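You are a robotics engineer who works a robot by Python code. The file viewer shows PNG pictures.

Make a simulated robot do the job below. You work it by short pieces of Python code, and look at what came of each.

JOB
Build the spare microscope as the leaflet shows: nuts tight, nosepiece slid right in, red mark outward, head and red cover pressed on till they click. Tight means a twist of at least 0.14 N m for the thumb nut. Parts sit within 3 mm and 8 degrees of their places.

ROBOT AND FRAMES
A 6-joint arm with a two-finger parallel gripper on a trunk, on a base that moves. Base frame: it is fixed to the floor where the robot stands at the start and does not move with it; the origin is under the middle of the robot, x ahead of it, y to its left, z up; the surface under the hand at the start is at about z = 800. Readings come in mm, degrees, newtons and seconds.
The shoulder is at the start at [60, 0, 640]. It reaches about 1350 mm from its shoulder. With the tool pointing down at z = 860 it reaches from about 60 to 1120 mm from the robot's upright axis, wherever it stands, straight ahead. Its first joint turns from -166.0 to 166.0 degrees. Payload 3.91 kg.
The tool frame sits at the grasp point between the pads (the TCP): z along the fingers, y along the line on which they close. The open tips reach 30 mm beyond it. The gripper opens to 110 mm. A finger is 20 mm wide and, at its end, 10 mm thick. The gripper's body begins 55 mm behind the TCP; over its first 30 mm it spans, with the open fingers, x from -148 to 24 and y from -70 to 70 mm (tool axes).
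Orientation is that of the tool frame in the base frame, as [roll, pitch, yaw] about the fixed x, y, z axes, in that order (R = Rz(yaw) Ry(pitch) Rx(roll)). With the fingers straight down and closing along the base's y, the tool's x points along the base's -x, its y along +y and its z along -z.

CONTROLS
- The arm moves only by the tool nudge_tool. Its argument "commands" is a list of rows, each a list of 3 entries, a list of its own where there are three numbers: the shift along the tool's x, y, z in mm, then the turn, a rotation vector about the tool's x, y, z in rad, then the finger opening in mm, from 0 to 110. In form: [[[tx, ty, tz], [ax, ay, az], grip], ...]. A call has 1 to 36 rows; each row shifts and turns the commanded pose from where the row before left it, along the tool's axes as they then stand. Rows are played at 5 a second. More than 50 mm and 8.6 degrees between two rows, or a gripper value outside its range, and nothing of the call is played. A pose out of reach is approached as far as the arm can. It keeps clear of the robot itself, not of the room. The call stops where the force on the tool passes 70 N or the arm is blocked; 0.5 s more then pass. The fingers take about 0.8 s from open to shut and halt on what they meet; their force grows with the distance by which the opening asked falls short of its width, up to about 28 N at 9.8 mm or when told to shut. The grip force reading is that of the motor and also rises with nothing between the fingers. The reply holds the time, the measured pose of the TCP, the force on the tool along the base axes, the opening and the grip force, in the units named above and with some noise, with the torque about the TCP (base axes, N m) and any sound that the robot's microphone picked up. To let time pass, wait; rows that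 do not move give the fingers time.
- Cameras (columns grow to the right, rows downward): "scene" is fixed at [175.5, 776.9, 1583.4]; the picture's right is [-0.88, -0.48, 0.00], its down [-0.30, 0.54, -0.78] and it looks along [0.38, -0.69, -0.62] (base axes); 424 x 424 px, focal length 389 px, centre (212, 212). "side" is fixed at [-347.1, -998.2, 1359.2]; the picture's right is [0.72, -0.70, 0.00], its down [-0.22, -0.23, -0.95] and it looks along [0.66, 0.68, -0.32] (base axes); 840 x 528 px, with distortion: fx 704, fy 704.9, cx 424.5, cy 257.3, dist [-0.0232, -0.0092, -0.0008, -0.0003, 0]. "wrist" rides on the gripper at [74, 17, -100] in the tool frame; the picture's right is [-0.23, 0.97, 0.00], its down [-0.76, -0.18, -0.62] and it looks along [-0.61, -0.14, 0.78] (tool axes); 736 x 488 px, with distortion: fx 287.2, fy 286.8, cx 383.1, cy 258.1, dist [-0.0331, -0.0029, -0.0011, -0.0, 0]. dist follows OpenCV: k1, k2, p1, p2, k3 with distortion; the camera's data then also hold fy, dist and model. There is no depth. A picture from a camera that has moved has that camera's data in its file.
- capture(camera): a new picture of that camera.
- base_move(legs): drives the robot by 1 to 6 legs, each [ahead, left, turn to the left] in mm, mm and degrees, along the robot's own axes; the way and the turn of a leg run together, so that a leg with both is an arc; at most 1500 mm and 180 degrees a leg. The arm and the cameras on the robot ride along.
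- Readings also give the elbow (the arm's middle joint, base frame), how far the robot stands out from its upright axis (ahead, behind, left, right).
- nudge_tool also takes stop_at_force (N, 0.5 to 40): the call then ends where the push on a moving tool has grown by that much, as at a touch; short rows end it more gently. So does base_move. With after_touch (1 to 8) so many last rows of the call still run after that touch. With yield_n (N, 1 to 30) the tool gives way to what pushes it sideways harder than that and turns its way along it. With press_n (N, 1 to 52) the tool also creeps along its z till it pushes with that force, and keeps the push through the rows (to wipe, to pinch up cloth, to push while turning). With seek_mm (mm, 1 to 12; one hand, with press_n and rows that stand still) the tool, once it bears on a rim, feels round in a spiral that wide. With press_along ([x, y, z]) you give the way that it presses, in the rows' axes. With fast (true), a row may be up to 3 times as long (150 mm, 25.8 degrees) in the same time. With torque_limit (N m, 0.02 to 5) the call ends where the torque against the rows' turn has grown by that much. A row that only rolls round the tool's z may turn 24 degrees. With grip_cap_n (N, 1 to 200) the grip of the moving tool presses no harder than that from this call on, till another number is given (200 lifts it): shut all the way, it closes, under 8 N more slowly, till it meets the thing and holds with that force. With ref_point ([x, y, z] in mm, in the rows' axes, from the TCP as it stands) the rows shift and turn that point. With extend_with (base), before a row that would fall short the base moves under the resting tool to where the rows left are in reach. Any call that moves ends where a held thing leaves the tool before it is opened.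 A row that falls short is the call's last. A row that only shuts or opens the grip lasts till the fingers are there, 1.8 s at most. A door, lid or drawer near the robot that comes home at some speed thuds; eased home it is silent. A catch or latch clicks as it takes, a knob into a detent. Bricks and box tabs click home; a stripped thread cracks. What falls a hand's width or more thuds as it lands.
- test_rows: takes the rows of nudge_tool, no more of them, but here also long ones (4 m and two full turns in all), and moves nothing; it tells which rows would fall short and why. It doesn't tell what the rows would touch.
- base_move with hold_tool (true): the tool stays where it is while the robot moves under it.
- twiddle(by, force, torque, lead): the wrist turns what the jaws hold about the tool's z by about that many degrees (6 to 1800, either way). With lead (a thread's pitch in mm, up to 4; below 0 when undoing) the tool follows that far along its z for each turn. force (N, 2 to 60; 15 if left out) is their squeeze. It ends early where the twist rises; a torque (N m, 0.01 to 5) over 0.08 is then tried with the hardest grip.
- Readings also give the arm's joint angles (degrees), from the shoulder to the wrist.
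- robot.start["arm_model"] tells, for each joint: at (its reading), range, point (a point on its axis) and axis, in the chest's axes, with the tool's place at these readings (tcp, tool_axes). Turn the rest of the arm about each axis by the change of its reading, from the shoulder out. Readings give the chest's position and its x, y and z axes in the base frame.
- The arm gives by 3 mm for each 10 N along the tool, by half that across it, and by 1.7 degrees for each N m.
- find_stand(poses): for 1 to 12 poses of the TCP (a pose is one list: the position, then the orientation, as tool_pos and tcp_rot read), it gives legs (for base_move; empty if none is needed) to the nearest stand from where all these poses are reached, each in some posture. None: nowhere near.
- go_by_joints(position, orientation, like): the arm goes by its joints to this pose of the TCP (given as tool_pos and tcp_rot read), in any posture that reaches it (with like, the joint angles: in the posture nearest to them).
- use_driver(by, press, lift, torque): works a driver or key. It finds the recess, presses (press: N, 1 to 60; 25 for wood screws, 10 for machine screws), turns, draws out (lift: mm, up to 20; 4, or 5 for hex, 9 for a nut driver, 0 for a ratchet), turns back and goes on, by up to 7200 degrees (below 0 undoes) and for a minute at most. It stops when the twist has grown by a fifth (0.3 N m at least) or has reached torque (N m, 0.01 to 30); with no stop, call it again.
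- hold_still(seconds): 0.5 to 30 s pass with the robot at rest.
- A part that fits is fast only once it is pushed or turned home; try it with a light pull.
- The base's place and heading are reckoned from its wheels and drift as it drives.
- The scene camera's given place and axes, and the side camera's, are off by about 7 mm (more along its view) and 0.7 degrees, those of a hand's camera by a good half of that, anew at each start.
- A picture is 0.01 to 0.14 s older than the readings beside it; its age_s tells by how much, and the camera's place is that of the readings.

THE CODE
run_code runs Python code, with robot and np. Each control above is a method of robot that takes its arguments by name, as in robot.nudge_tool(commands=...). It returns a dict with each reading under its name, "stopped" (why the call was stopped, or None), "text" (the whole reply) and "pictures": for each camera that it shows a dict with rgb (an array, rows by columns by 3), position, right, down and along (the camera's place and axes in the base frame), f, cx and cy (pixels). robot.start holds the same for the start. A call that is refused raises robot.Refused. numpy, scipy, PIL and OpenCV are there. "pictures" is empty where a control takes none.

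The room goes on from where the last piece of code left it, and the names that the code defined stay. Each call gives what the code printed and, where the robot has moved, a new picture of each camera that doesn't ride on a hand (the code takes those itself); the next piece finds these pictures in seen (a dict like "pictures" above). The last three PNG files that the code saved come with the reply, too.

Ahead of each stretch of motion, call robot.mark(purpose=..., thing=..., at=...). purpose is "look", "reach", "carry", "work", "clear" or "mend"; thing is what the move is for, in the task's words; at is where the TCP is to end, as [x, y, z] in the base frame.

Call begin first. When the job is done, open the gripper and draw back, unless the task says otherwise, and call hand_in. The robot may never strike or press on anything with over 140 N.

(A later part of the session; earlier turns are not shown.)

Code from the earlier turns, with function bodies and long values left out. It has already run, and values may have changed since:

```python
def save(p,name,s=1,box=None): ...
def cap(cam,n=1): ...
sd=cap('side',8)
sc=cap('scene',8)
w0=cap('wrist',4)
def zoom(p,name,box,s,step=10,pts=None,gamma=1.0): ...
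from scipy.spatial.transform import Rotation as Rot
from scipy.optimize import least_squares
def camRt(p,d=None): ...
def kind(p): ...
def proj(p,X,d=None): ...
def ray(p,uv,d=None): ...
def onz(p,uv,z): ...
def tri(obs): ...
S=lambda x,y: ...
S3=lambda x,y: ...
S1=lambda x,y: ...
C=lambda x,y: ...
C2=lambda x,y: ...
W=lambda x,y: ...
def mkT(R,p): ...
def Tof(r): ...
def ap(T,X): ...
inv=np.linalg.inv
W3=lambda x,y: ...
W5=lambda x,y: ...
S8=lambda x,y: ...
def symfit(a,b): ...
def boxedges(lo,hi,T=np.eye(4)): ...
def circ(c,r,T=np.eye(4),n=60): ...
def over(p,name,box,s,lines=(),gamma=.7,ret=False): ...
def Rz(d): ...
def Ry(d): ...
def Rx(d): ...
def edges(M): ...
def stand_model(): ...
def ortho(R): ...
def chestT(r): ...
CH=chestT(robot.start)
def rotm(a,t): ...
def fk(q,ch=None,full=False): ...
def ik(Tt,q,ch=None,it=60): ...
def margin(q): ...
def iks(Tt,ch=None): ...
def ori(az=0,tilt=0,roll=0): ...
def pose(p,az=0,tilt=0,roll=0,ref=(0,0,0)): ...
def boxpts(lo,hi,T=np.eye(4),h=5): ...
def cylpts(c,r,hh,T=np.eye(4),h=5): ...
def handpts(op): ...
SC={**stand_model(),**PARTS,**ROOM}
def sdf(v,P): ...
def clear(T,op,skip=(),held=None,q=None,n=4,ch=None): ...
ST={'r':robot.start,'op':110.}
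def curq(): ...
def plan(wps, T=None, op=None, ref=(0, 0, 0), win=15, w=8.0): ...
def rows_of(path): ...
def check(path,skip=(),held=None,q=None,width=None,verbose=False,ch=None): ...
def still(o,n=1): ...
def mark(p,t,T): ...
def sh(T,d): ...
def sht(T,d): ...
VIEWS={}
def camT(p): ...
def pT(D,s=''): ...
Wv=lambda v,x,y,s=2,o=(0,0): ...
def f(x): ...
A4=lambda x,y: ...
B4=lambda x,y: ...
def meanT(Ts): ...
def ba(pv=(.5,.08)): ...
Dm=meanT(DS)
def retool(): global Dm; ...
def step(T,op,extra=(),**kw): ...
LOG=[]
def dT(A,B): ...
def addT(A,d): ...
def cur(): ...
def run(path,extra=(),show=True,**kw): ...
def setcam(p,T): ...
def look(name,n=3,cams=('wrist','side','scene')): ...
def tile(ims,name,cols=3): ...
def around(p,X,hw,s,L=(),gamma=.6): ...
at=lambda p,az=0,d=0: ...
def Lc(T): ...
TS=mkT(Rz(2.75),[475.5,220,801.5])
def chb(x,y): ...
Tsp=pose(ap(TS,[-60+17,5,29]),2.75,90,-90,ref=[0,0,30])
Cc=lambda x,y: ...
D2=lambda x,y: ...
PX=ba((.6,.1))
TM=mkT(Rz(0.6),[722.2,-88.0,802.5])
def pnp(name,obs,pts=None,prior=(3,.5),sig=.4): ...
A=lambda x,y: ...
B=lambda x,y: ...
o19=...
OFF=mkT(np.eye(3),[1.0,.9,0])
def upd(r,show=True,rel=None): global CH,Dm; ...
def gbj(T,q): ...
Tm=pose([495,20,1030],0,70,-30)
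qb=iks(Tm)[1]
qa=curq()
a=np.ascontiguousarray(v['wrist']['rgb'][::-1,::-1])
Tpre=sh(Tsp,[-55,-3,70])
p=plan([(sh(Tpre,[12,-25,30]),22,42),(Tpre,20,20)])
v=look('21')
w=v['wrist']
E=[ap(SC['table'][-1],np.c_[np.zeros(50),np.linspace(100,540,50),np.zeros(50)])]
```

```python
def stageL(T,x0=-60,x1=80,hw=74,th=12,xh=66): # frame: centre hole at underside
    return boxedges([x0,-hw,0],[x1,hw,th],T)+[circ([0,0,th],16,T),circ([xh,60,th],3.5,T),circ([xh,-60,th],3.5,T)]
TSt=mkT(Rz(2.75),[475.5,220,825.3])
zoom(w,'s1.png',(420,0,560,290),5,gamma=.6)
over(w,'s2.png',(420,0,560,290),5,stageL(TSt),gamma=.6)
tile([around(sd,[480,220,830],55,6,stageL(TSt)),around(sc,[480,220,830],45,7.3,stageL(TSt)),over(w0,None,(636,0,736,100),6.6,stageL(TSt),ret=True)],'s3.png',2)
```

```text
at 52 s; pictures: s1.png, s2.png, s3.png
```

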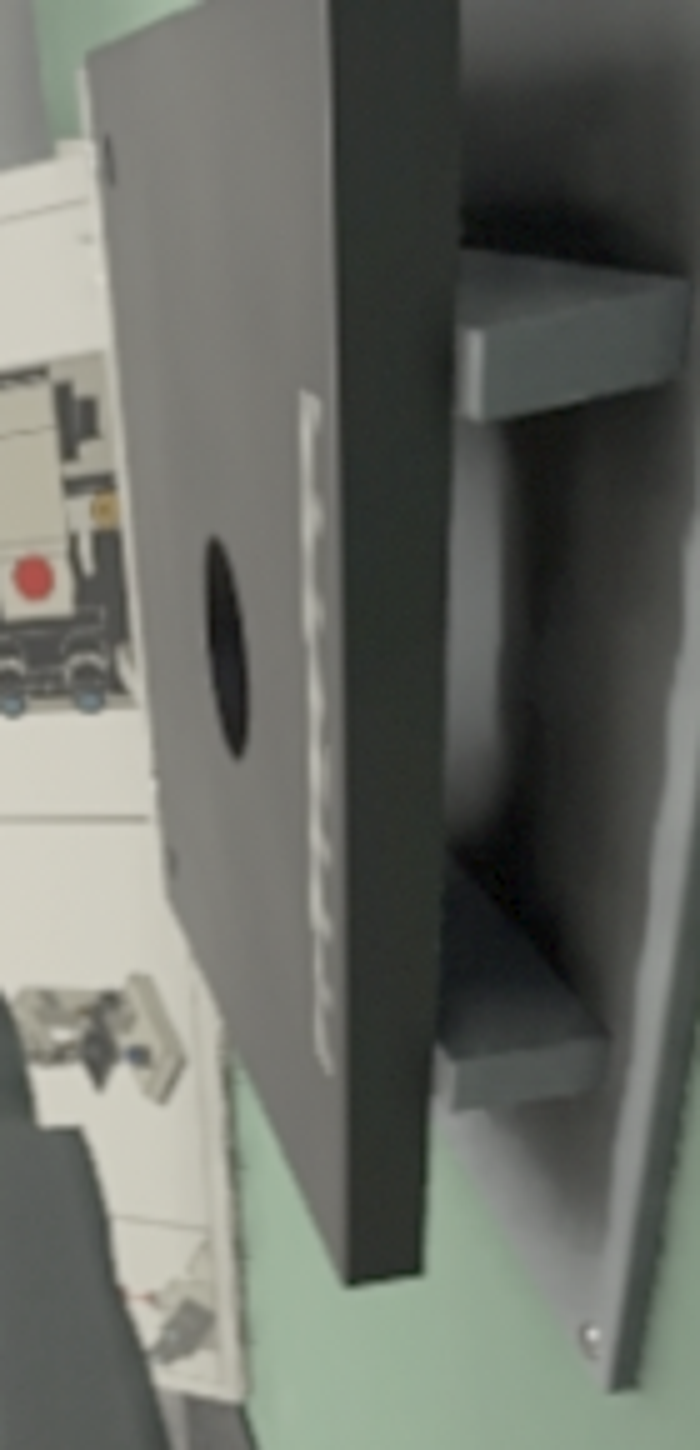

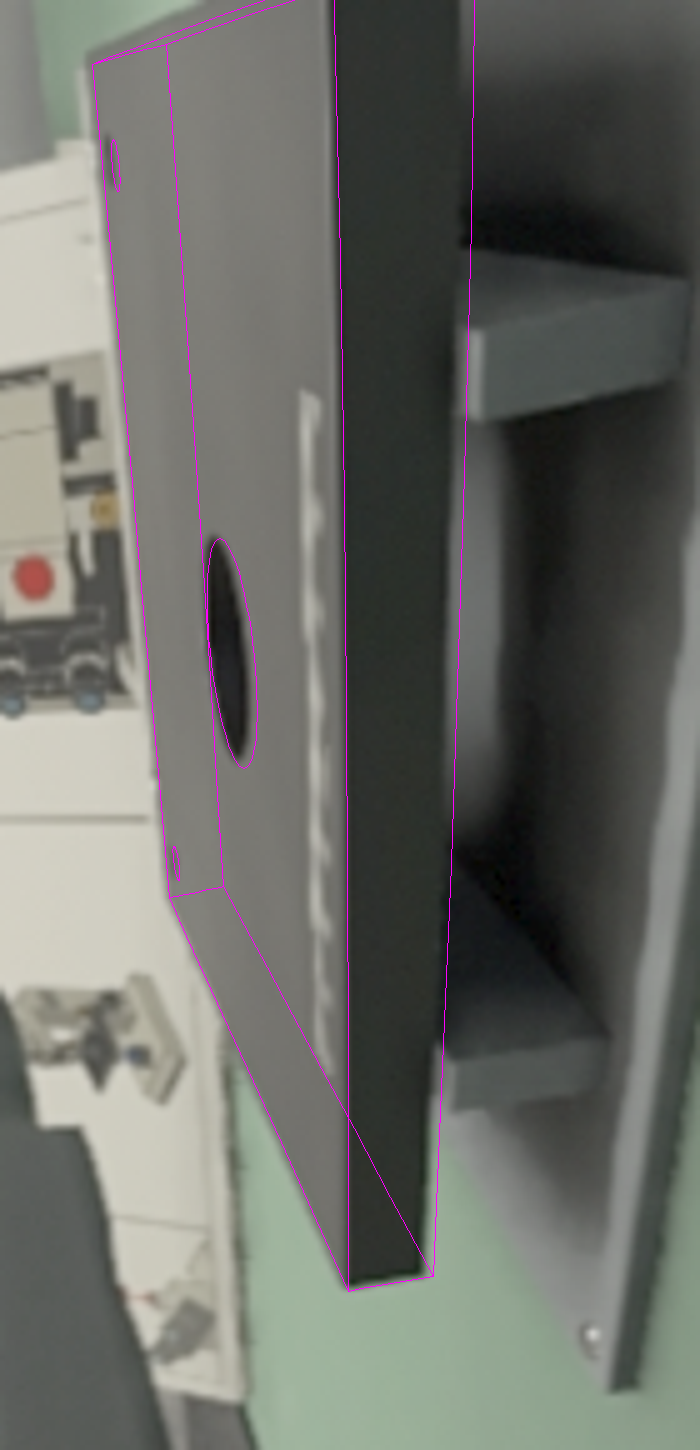

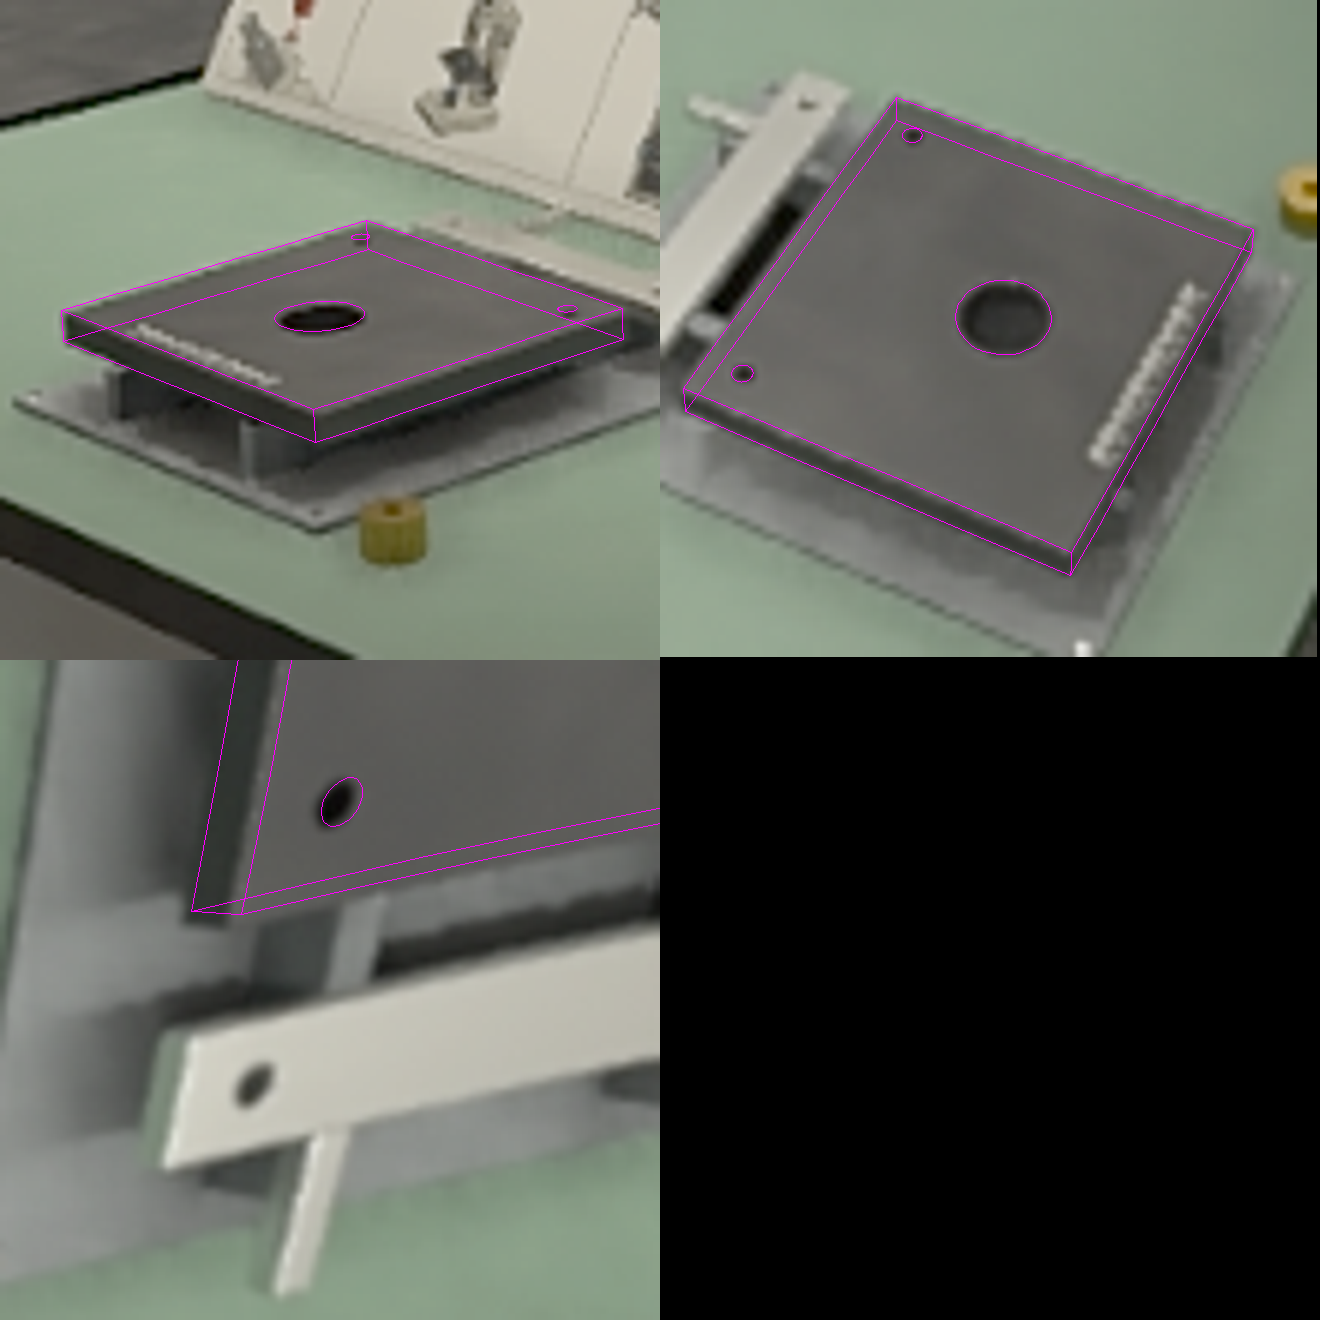

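```python
TSt=mkT(Rz(2.75),[475.7,219.5,826])
SC['stage']=('b',[-60,-75,0],[81,75,11],TSt); SC['rail1']=('b',[-60,-43,0],[130,-37,24],TS);SC['rail2']=('b',[-60,37,0],[130,43,24],TS)
Tsp=pose(ap(TSt,[-60+17,0,5.5]),2.75,90,-90,ref=[0,0,30])
p=plan([(sht(sh(Tsp,[0,0,8]),[0,0,-40]),20,24),(sht(Tsp,[0,0,-24]),18.5,9)],win=10); q=check(p)
r=run(p)
v=look('22'); w=v['wrist']
stageL=lambda T,x0=-60,x1=81,hw=75,th=11,xh=66: boxedges([x0,-hw,0],[x1,hw,th],T)+[circ([0,0,0],15.5,T),circ([xh,60,0],3.5,T),circ([xh,-60,0],3.5,T)]
over(w,'s1.png',(280,0,520,340),4,stageL(TSt)+E,gamma=.6)
print(clear(Tsp,18.5,n=6))
```

```text
rows 6 ikerr 0.0000 jointmargin 2 maxdq 3 qend [ -54.   -3.    0.  145.   58.  -67. -122.] [(7.2, 6, 'fL', 'table'), (7.9, 6, 'fL', 'stage'), (7.9, 6, 'fR', 'stage'), (8.7, 6, 'fL', 'rack'), (19.7, 6, 'box', 'table'), (25.9, 6, 'body', 'table')]
t 53.8 pos [379.2 215.4 830.7] inn [ 0.54  0.88 -1.23  0.08 -0.1  -0.  ] F [-0.2, -0.3, 0.4] M [0.01, -0.01, -0.03] op 19.3 0.0 stop: None {}
[(0.6, 'box', 'table'), (1.9, 'body', 'table'), (3.8, 'fL', 'stage'), (3.8, 'fR', 'stage'), (5.2, 'fL', 'table'), (5.8, 'fL', 'rack')]
at 54 s; pictures: scene, side, s1.png
```

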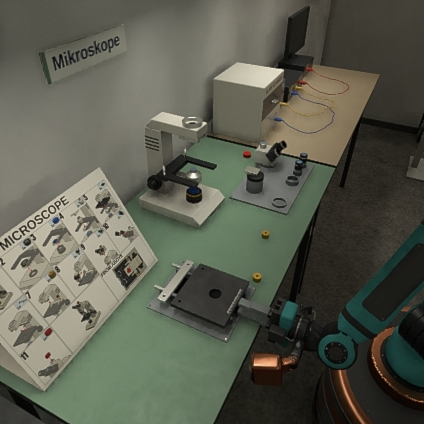

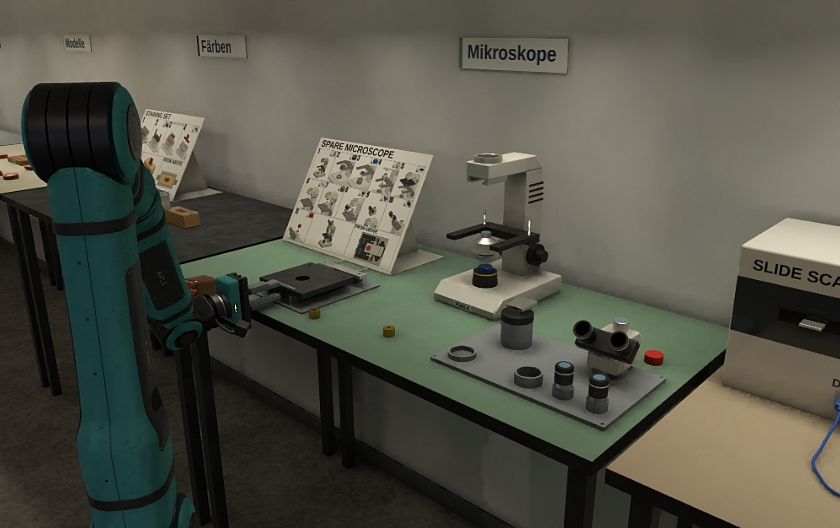

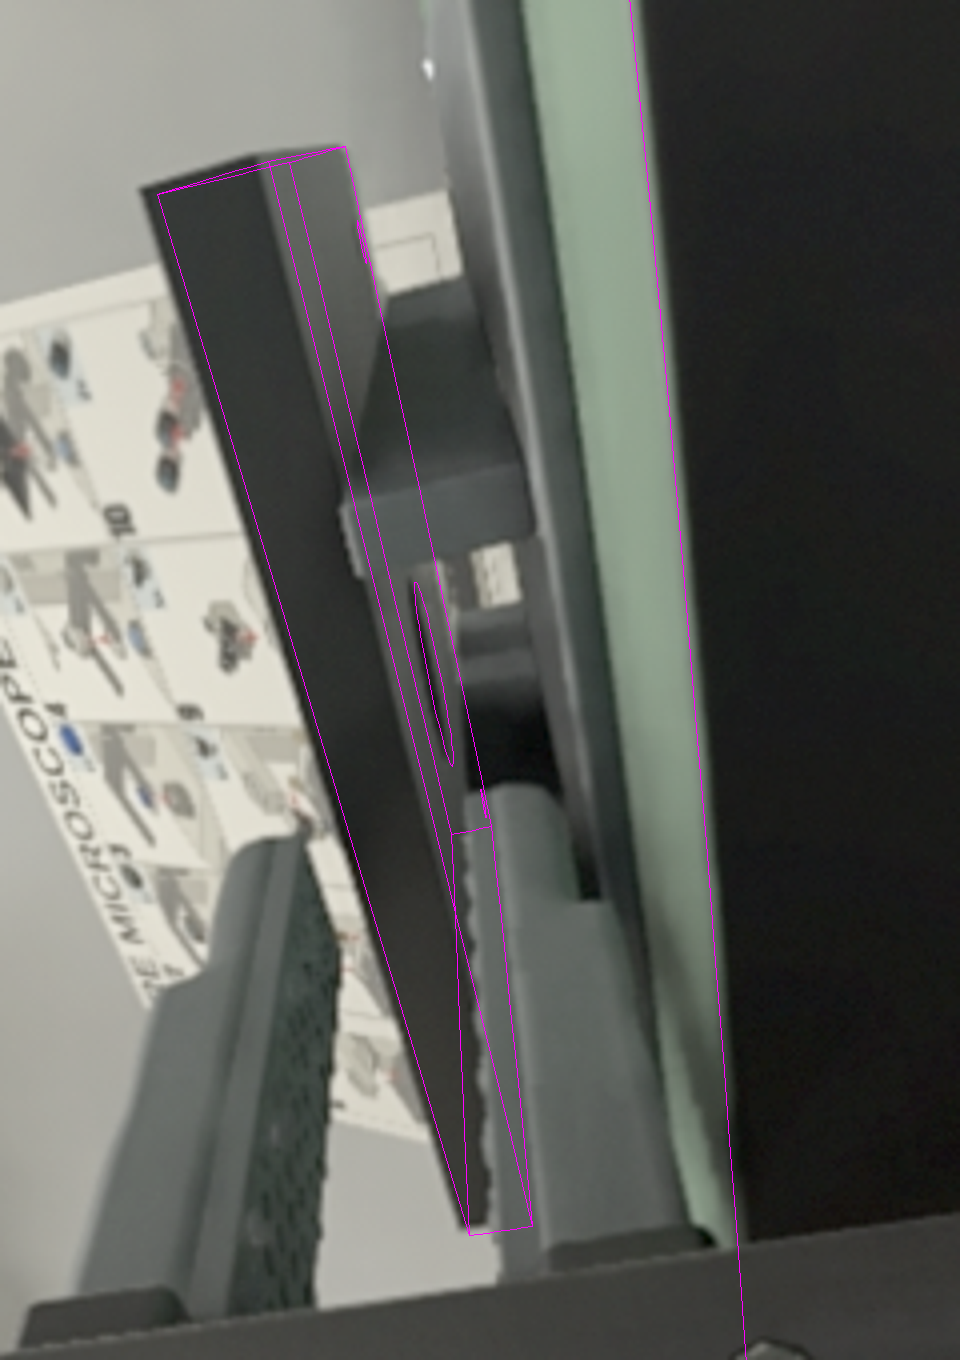

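```python
TSt=mkT(Rz(2.75),[475.7,218.9,827.2])
Tsp=pose(ap(TSt,[-60+17,0,5.5]),2.75,90,-90,ref=[0,0,30])
p=plan([(sht(Tsp,[0,0,-18]),19,5),(sht(Tsp,[0,0,-5]),19,5),(Tsp,19,2.5)],win=3)
r=run(p,stop_at_force=4)
v=look('23'); w=v['wrist']
over(w,'s1.png',(280,0,520,340),4,stageL(TSt)+E,gamma=.6); pT(Tsp)
```

```text
t 55.8 pos [402.7 215.1 832.6] inn [-0.1  -0.55 -0.26  0.05 -0.07 -0.06] F [-0.9, -0.4, -0.6] M [0.01, -0.02, -0.01] op 19.3 0.2 stop: None {}
 [402.78 215.4  832.7 ] [-90.     0.   -87.25]
at 56 s; pictures: scene, side, s1.png
```

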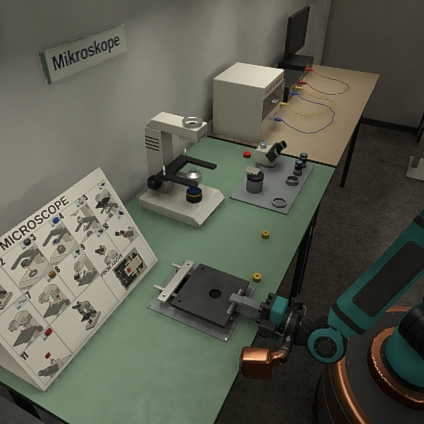

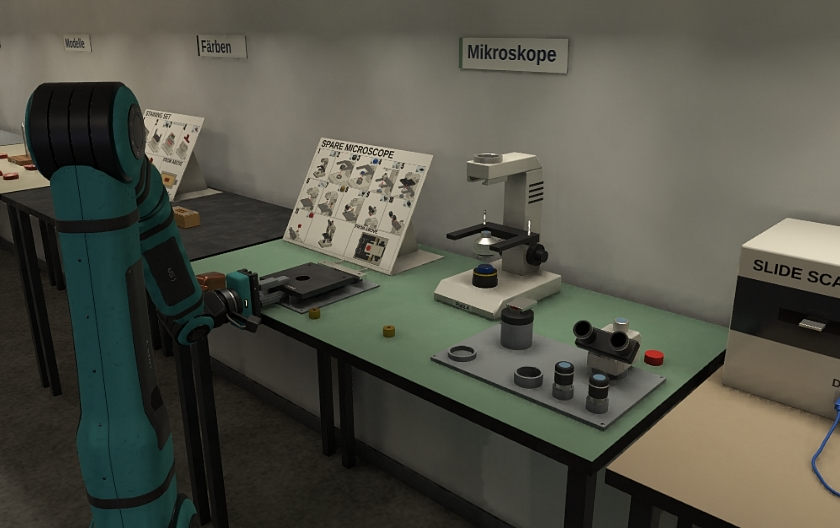

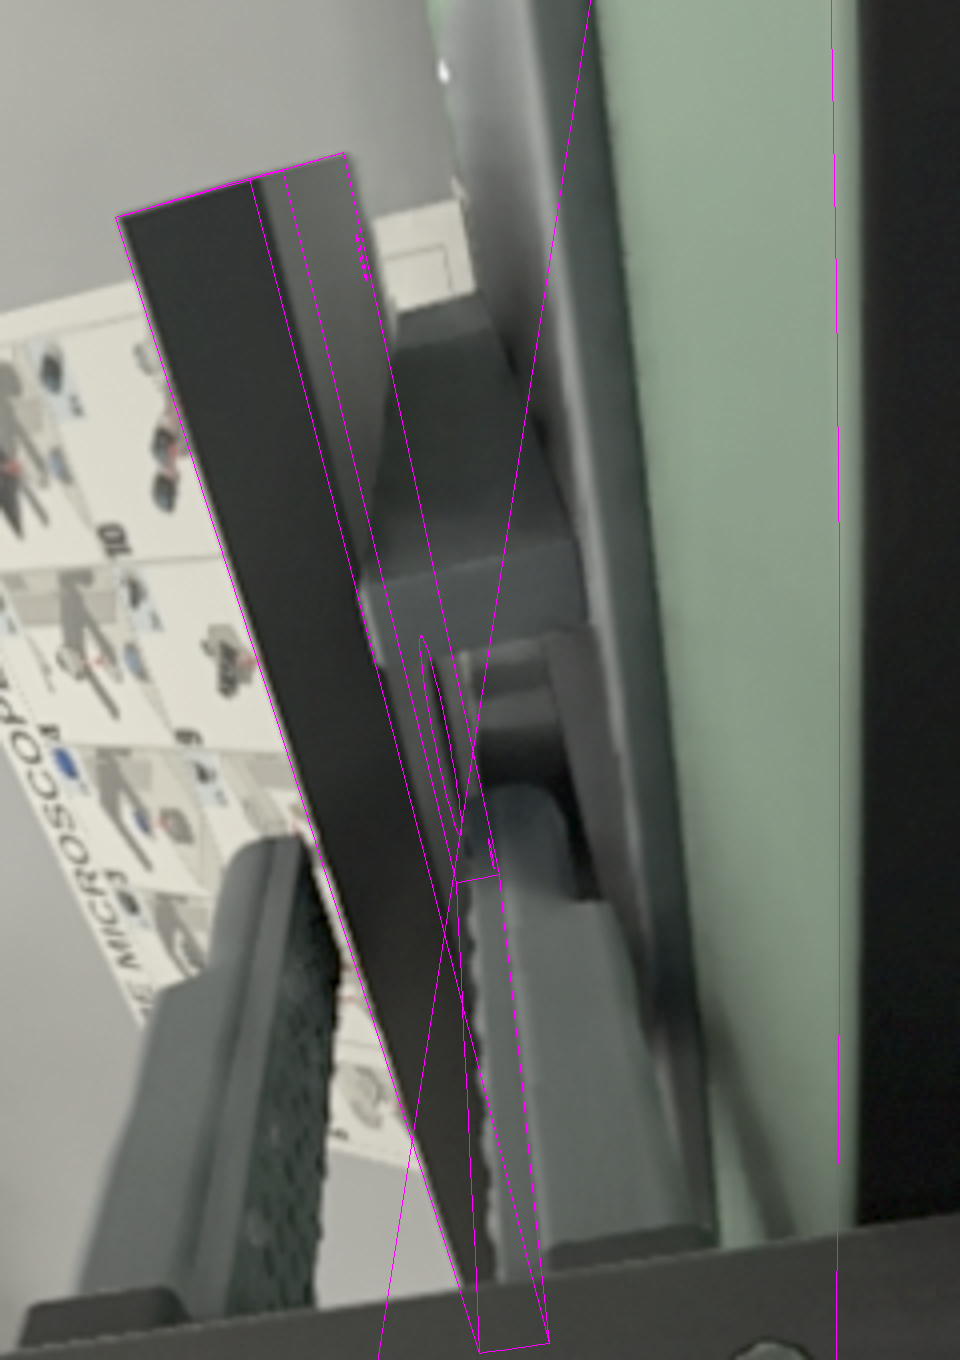

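```python
TSt=mkT(Rz(2.75),[475.7,218.9,826.3])
r=run([],still(0,2))
T=cur(); G=inv(T)@TSt; pT(G)
v=look('24',cams=('wrist',)); w24=v['wrist']
mark('carry','stage',TM@mkT(np.eye(3),[0,0,141])@inv(G))
p=plan([(sh(T,[-3,0,14]),0,4)],win=8)
r=run(p,still(0,2))
v=look('25'); w=v['wrist']
stageL=lambda T,x0=-60,x1=81,hw=75,th=12,xh=66: boxedges([x0,-hw,0],[x1,hw,th],T)+[circ([0,0,0],15.5,T),circ([xh,60,0],3.5,T),circ([xh,-60,0],3.5,T)]
tile([over(w24,None,(280,0,460,340),4,stageL(T@G),.6,True),over(w,None,(280,0,460,340),4,stageL(cur()@G),.6,True)],'s1.png',2)
```

```text
t 56.5 pos [402.9 215.1 832.5] inn [ 0.34 -0.06 -0.22  0.02  0.17 -0.04] F [-0.5, 0.0, -0.6] M [0.01, 0.08, 0.02] op 11.7 27.9 stop: None {'mean force': [0.12, -0.19, -0.27]}
 [-0.36  6.16 72.94] [-117.07  -89.95 -152.96]
t 58.0 pos [399.4 214.8 846.3] inn [-1.23 -0.82 -0.47 -0.12  0.43 -0.03] F [0.7, -1.2, -3.5] M [-0.01, 0.31, 0.04] op 11.7 28.0 stop: None {'mean force': [-0.2, 0.26, -3.9]}
at 58 s; pictures: scene, side, s1.png
```

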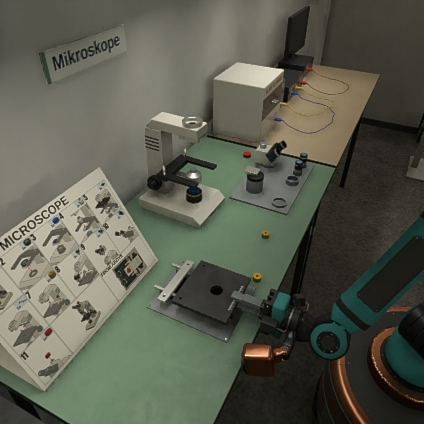

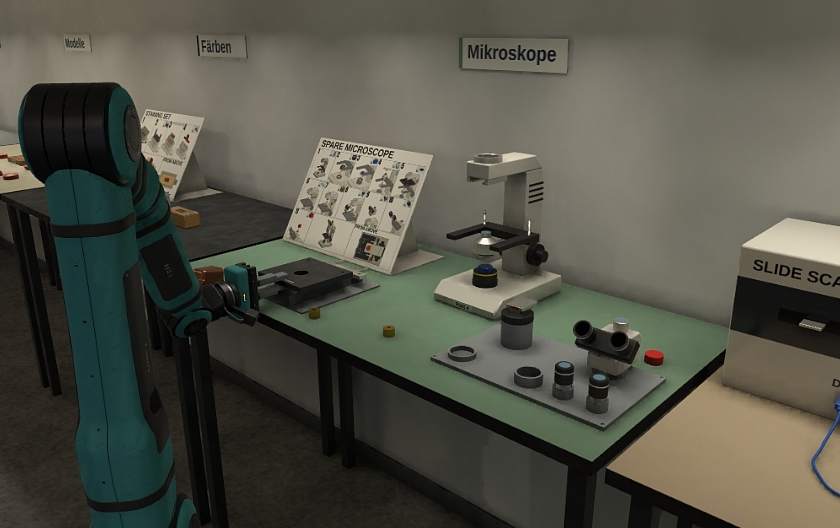

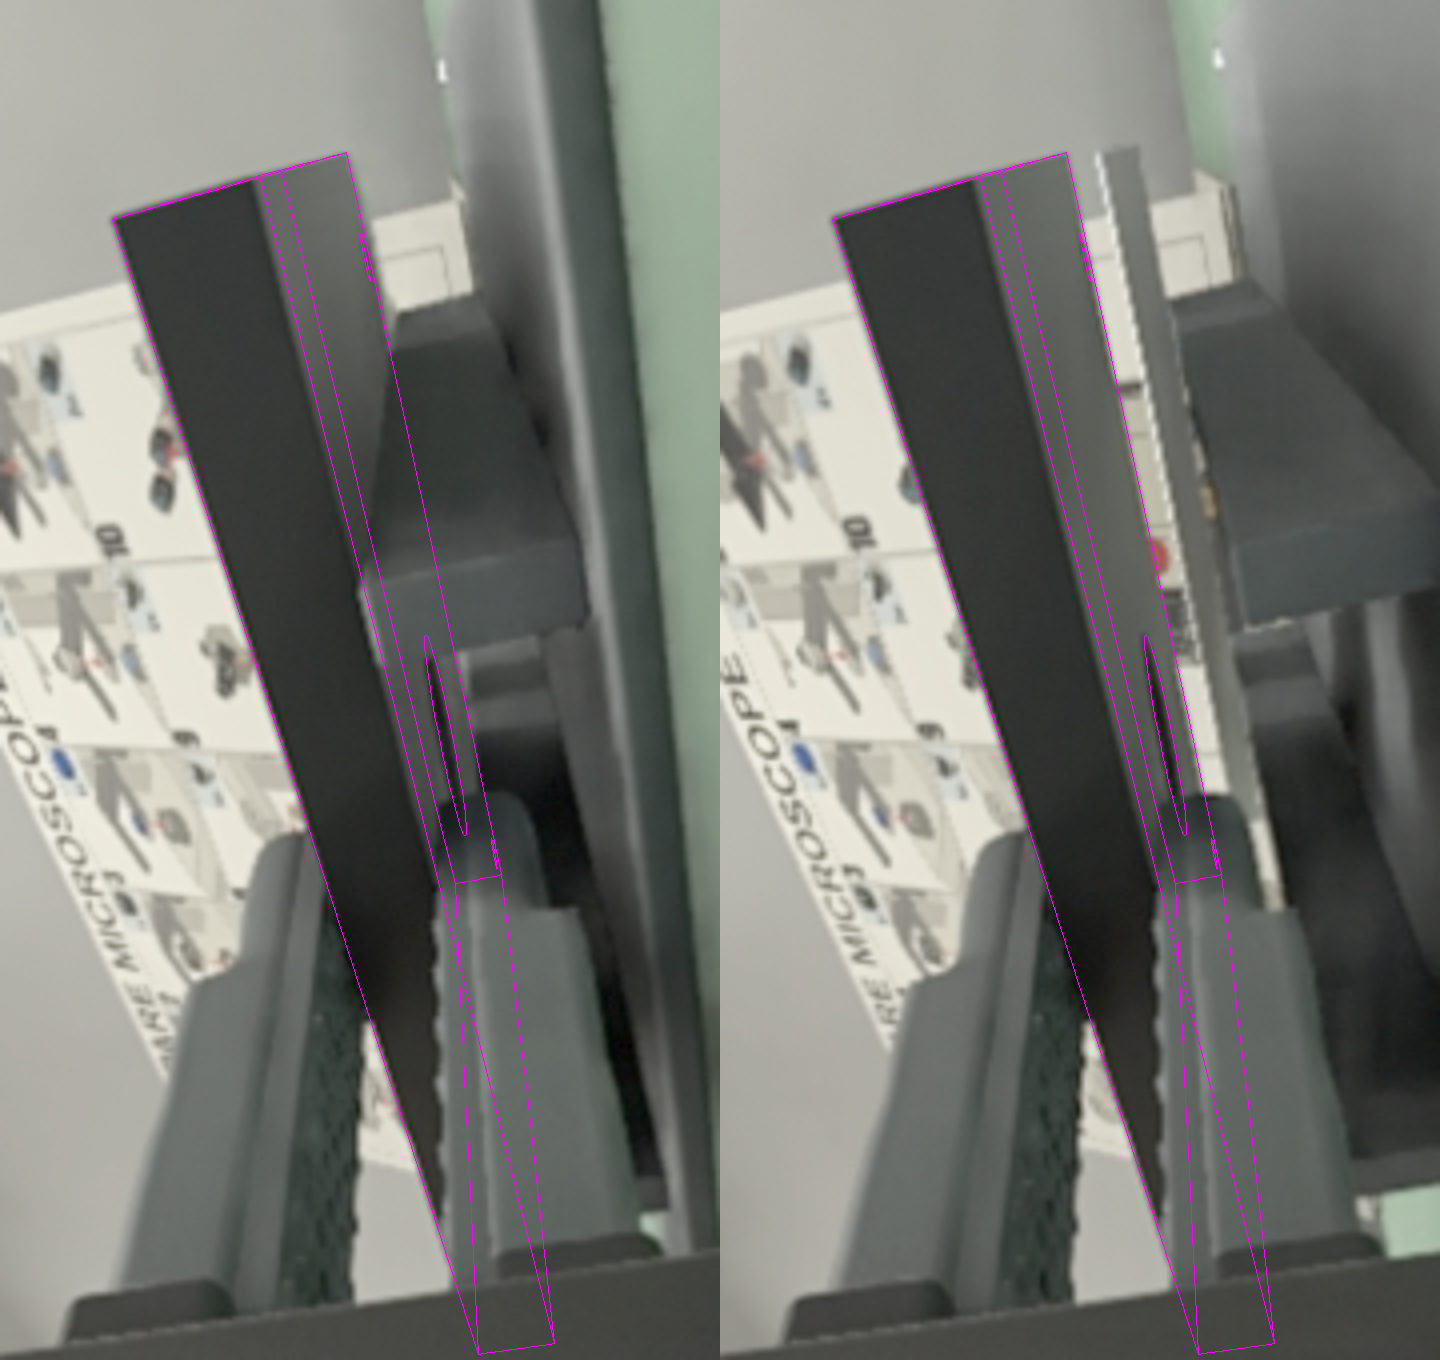

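```python
held=ap(G,boxpts([-60,-75,0],[81,75,12])); SC.pop('stage')
atM=lambda p,az=0,d=0,e=0:TM@mkT(Rz(az)@Ry(-d)@Rx(e),p)@inv(G)
T=cur()
p=plan([(sh(T,[-3,-15,75]),0,22),(atM([-190,110,180]),0,36),(atM([-125,5,184]),0,32),(atM([-20,0,183]),0,24),(atM([0,0,180]),0,8)],win=20); q=check(p,['rail1','rail2'],held,width=12)
r=run(p)
v=look('26'); w=v['wrist']; T=cur(); pT(inv(TM)@T@G)
def studL(): return [ap(TM,np.linspace([66,s,141],[66,s,174.5],3)) for s in(-60,60)]
over(w,'s1.png',(290,0,520,300),5,stageL(T@G)+studL(),.6)
tile([around(v['side'],[740,-88,980],55,6,stageL(T@G)+studL()),around(v['scene'],[740,-88,980],40,8.2,stageL(T@G)+studL())],'s3.png',2)
```

```text
rows 22 ikerr 0.0001 jointmargin 4 maxdq 9 qend [ -2.  -4.   0. 125.   3. -31. -92.] [(5.5, 0, 'body', 'table'), (5.5, 0, 'box', 'table'), (5.5, 22, 'held', 'studL'), (5.5, 22, 'held', 'studR'), (8.0, 22, 'held', 'col'), (23.4, 0, 'fL', 'table')]
t 62.9 pos [650.7 -89.6 989.1] inn [ 2.26 -0.84  0.59 -0.02 -0.15  0.27] F [0.3, -0.5, -3.5] M [-0.04, 0.28, -0.02] op 11.7 27.9 stop: None {}
 [  1.48  -0.34 180.51] [-0.01 -0.1   0.18]
at 63 s; pictures: scene, side, s1.png, s3.png
```

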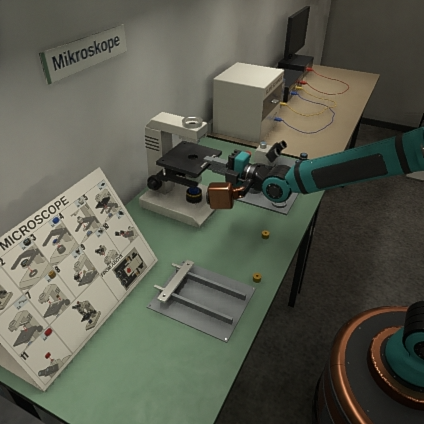

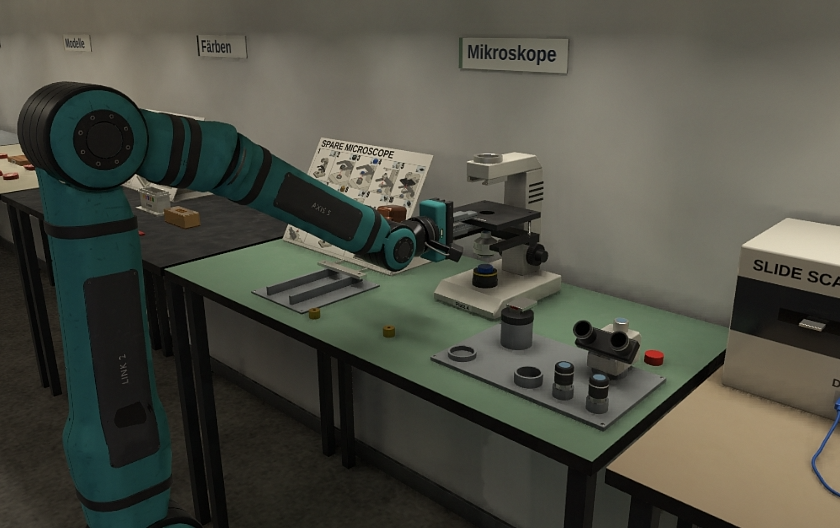

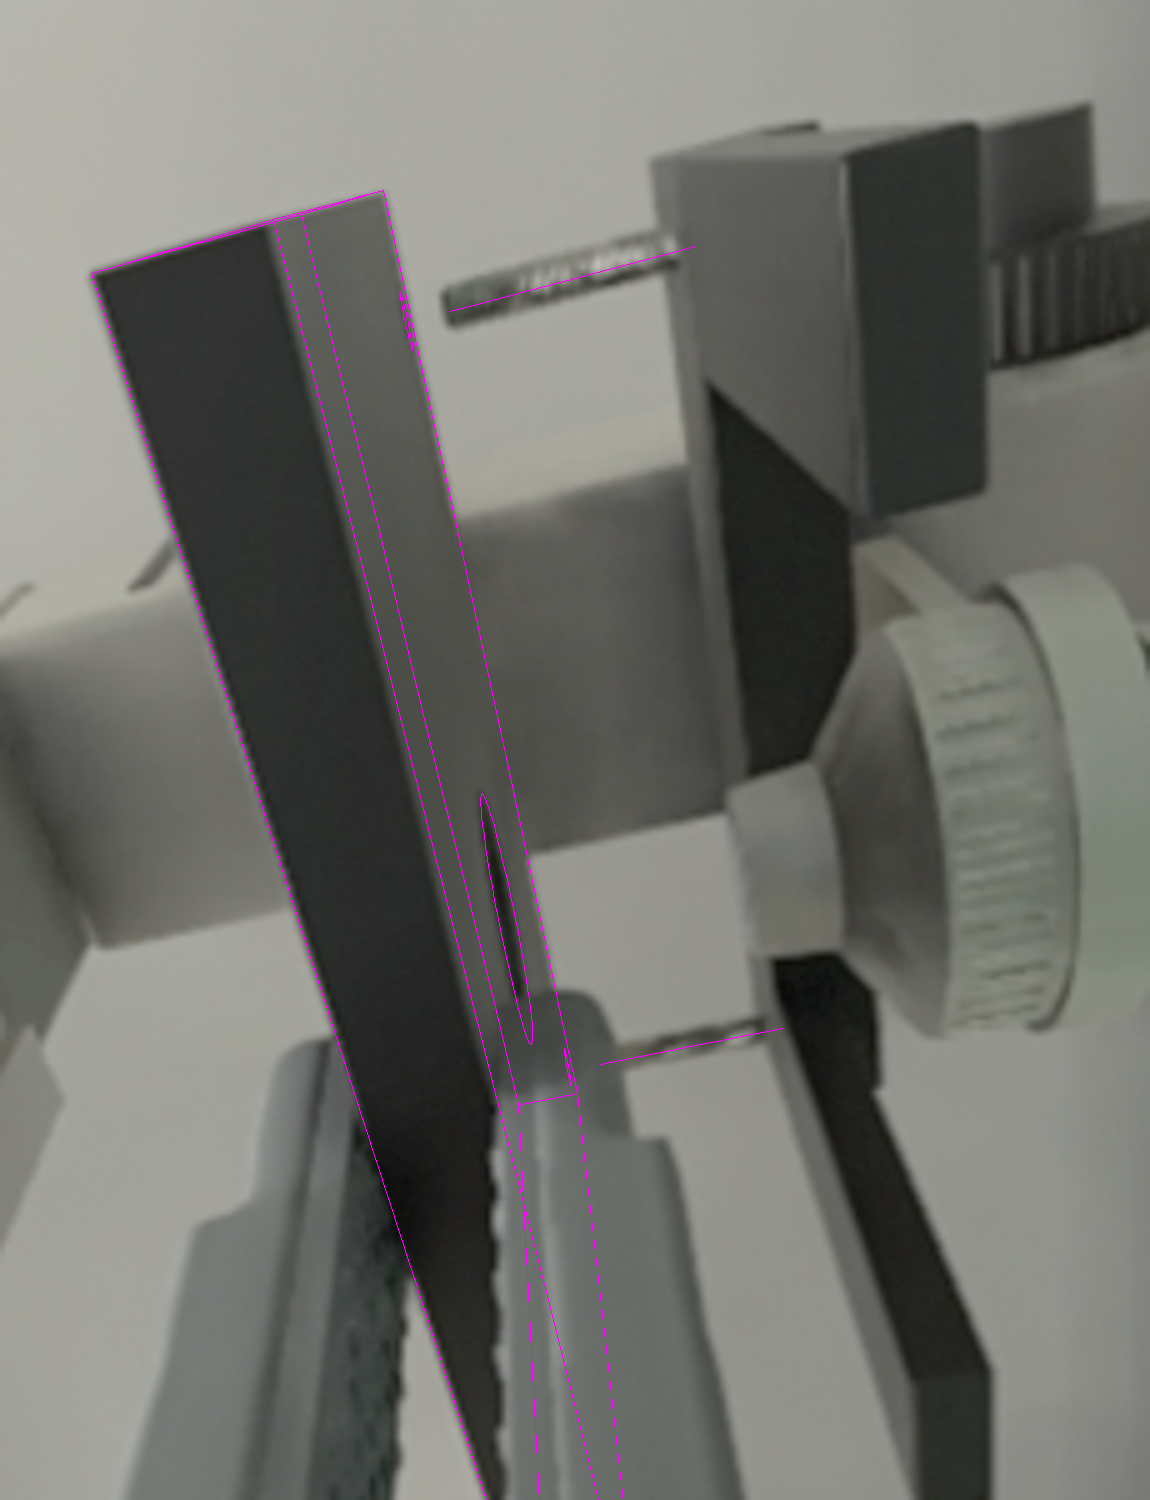

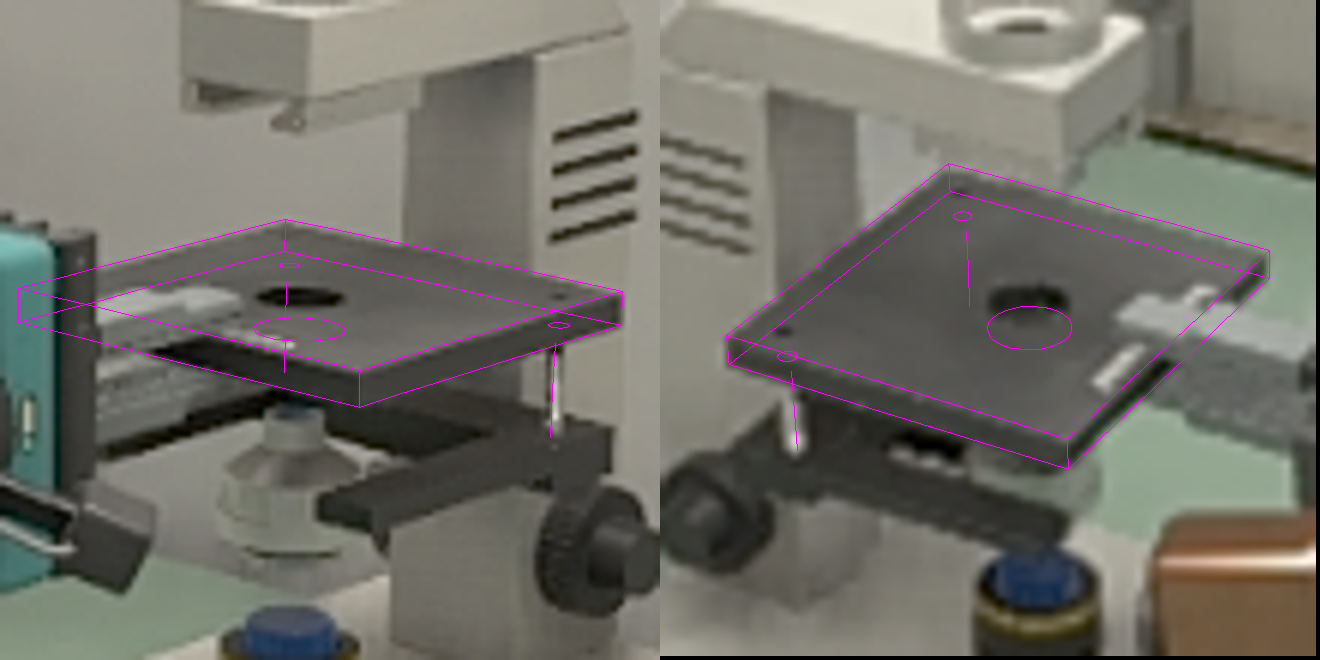

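```python
X=np.array([0.1,-0.55,0])
p=plan([(atM(X+[0,0,177.5],.15),0,2.5),(atM(X+[0,0,171],.15),0,2),(atM(X+[0,0,139],.15),0,4.5)],win=3)
r=run(p,stop_at_force=3.5)
v=look('27'); w=v['wrist']; T=cur(); pT(inv(TM)@T@G)
over(w,'s1.png',(290,0,520,300),4,stageL(T@G)+studL(),.6)
```

```text
t 66.1 pos [649.3 -88.4 952. ] inn None F [-0.1, -0.2, -1.9] M [0.06, 0.28, 0.0] op 11.7 28.2 stop: stopped in row 12: the force on the tool changed by as much as was asked; the commanded pose now lies on the row's line, as far along as the tool got {}
 [  0.11   1.22 143.72] [-0.05 -0.28  0.42]
at 66 s; pictures: scene, side, s1.png
```

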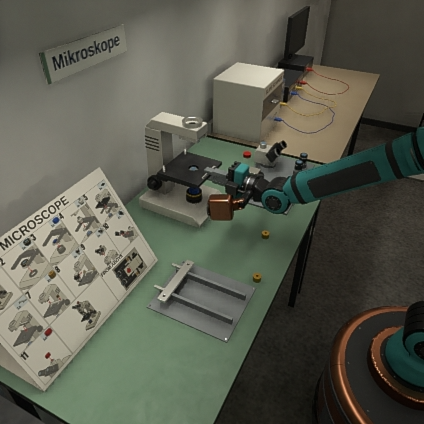

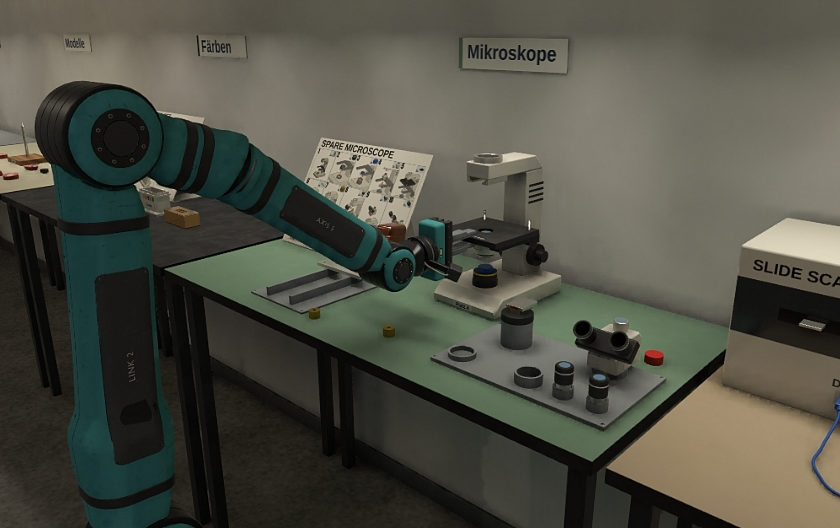

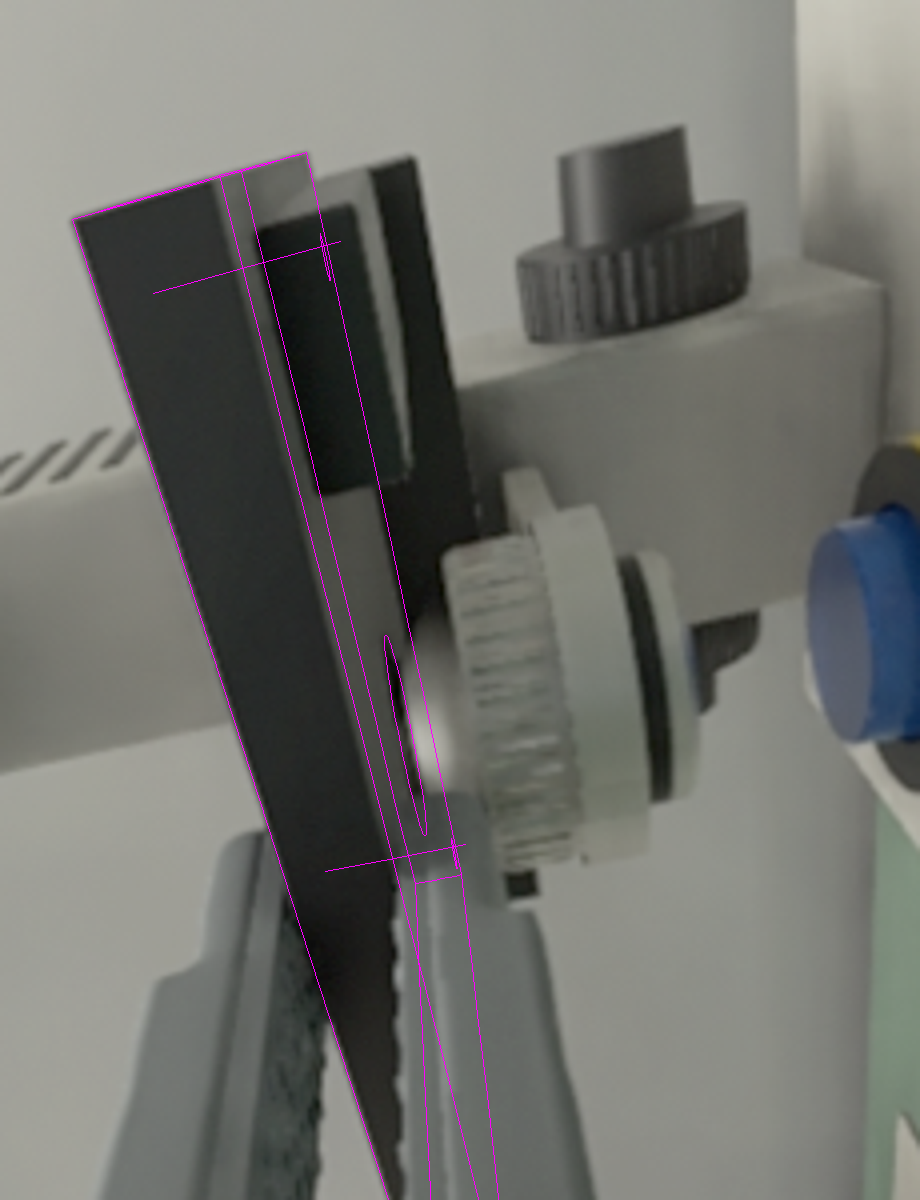

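```python
print((proj(w,ap(T@G,[[-44,-69.5,0],[-44,-69.5,-1],[-44,-46.5,0],[56,-69.5,-16.5]]))-[290,0])*4)
SC['stage']=('b',[-60,-75,141],[81,75,153],TM)
vv=VIEWS['26']
TBar=mkT(Rz(2.77),[586.1,224,826.3])
def barL(T,th=6.5): return boxedges([-11,-70,0],[11,70,th],T)+[circ([0,s,th],3.4,T) for s in(-60,60)]+boxedges([11,-43,0],[42,-37,th],T)+boxedges([11,37,0],[42,43,th],T)
tile([around(vv['side'],[595,224,830],32,11,barL(TBar)),around(vv['scene'],[595,224,830],28,12.5,barL(TBar)),over(w0,None,(636,0,736,100),7,barL(TBar),ret=True),over(VIEWS['20']['wrist'],None,(606,0,736,130),5.4,barL(TBar),ret=True)],'s3.png',2)
tile([around(vv['side'],[595,224,830],32,11),around(vv['scene'],[595,224,830],28,12.5),over(VIEWS['25']['wrist'],None,(330,20,470,160),5,barL(TBar),ret=True),over(VIEWS['20']['wrist'],None,(606,0,736,130),5.4,ret=True)],'s2.png',2)
```

```text
[[256.52 242.  ]
 [267.14 239.01]
 [320.42 502.13]
 [409.2  166.86]]
at 66 s; pictures: s3.png, s2.png
```

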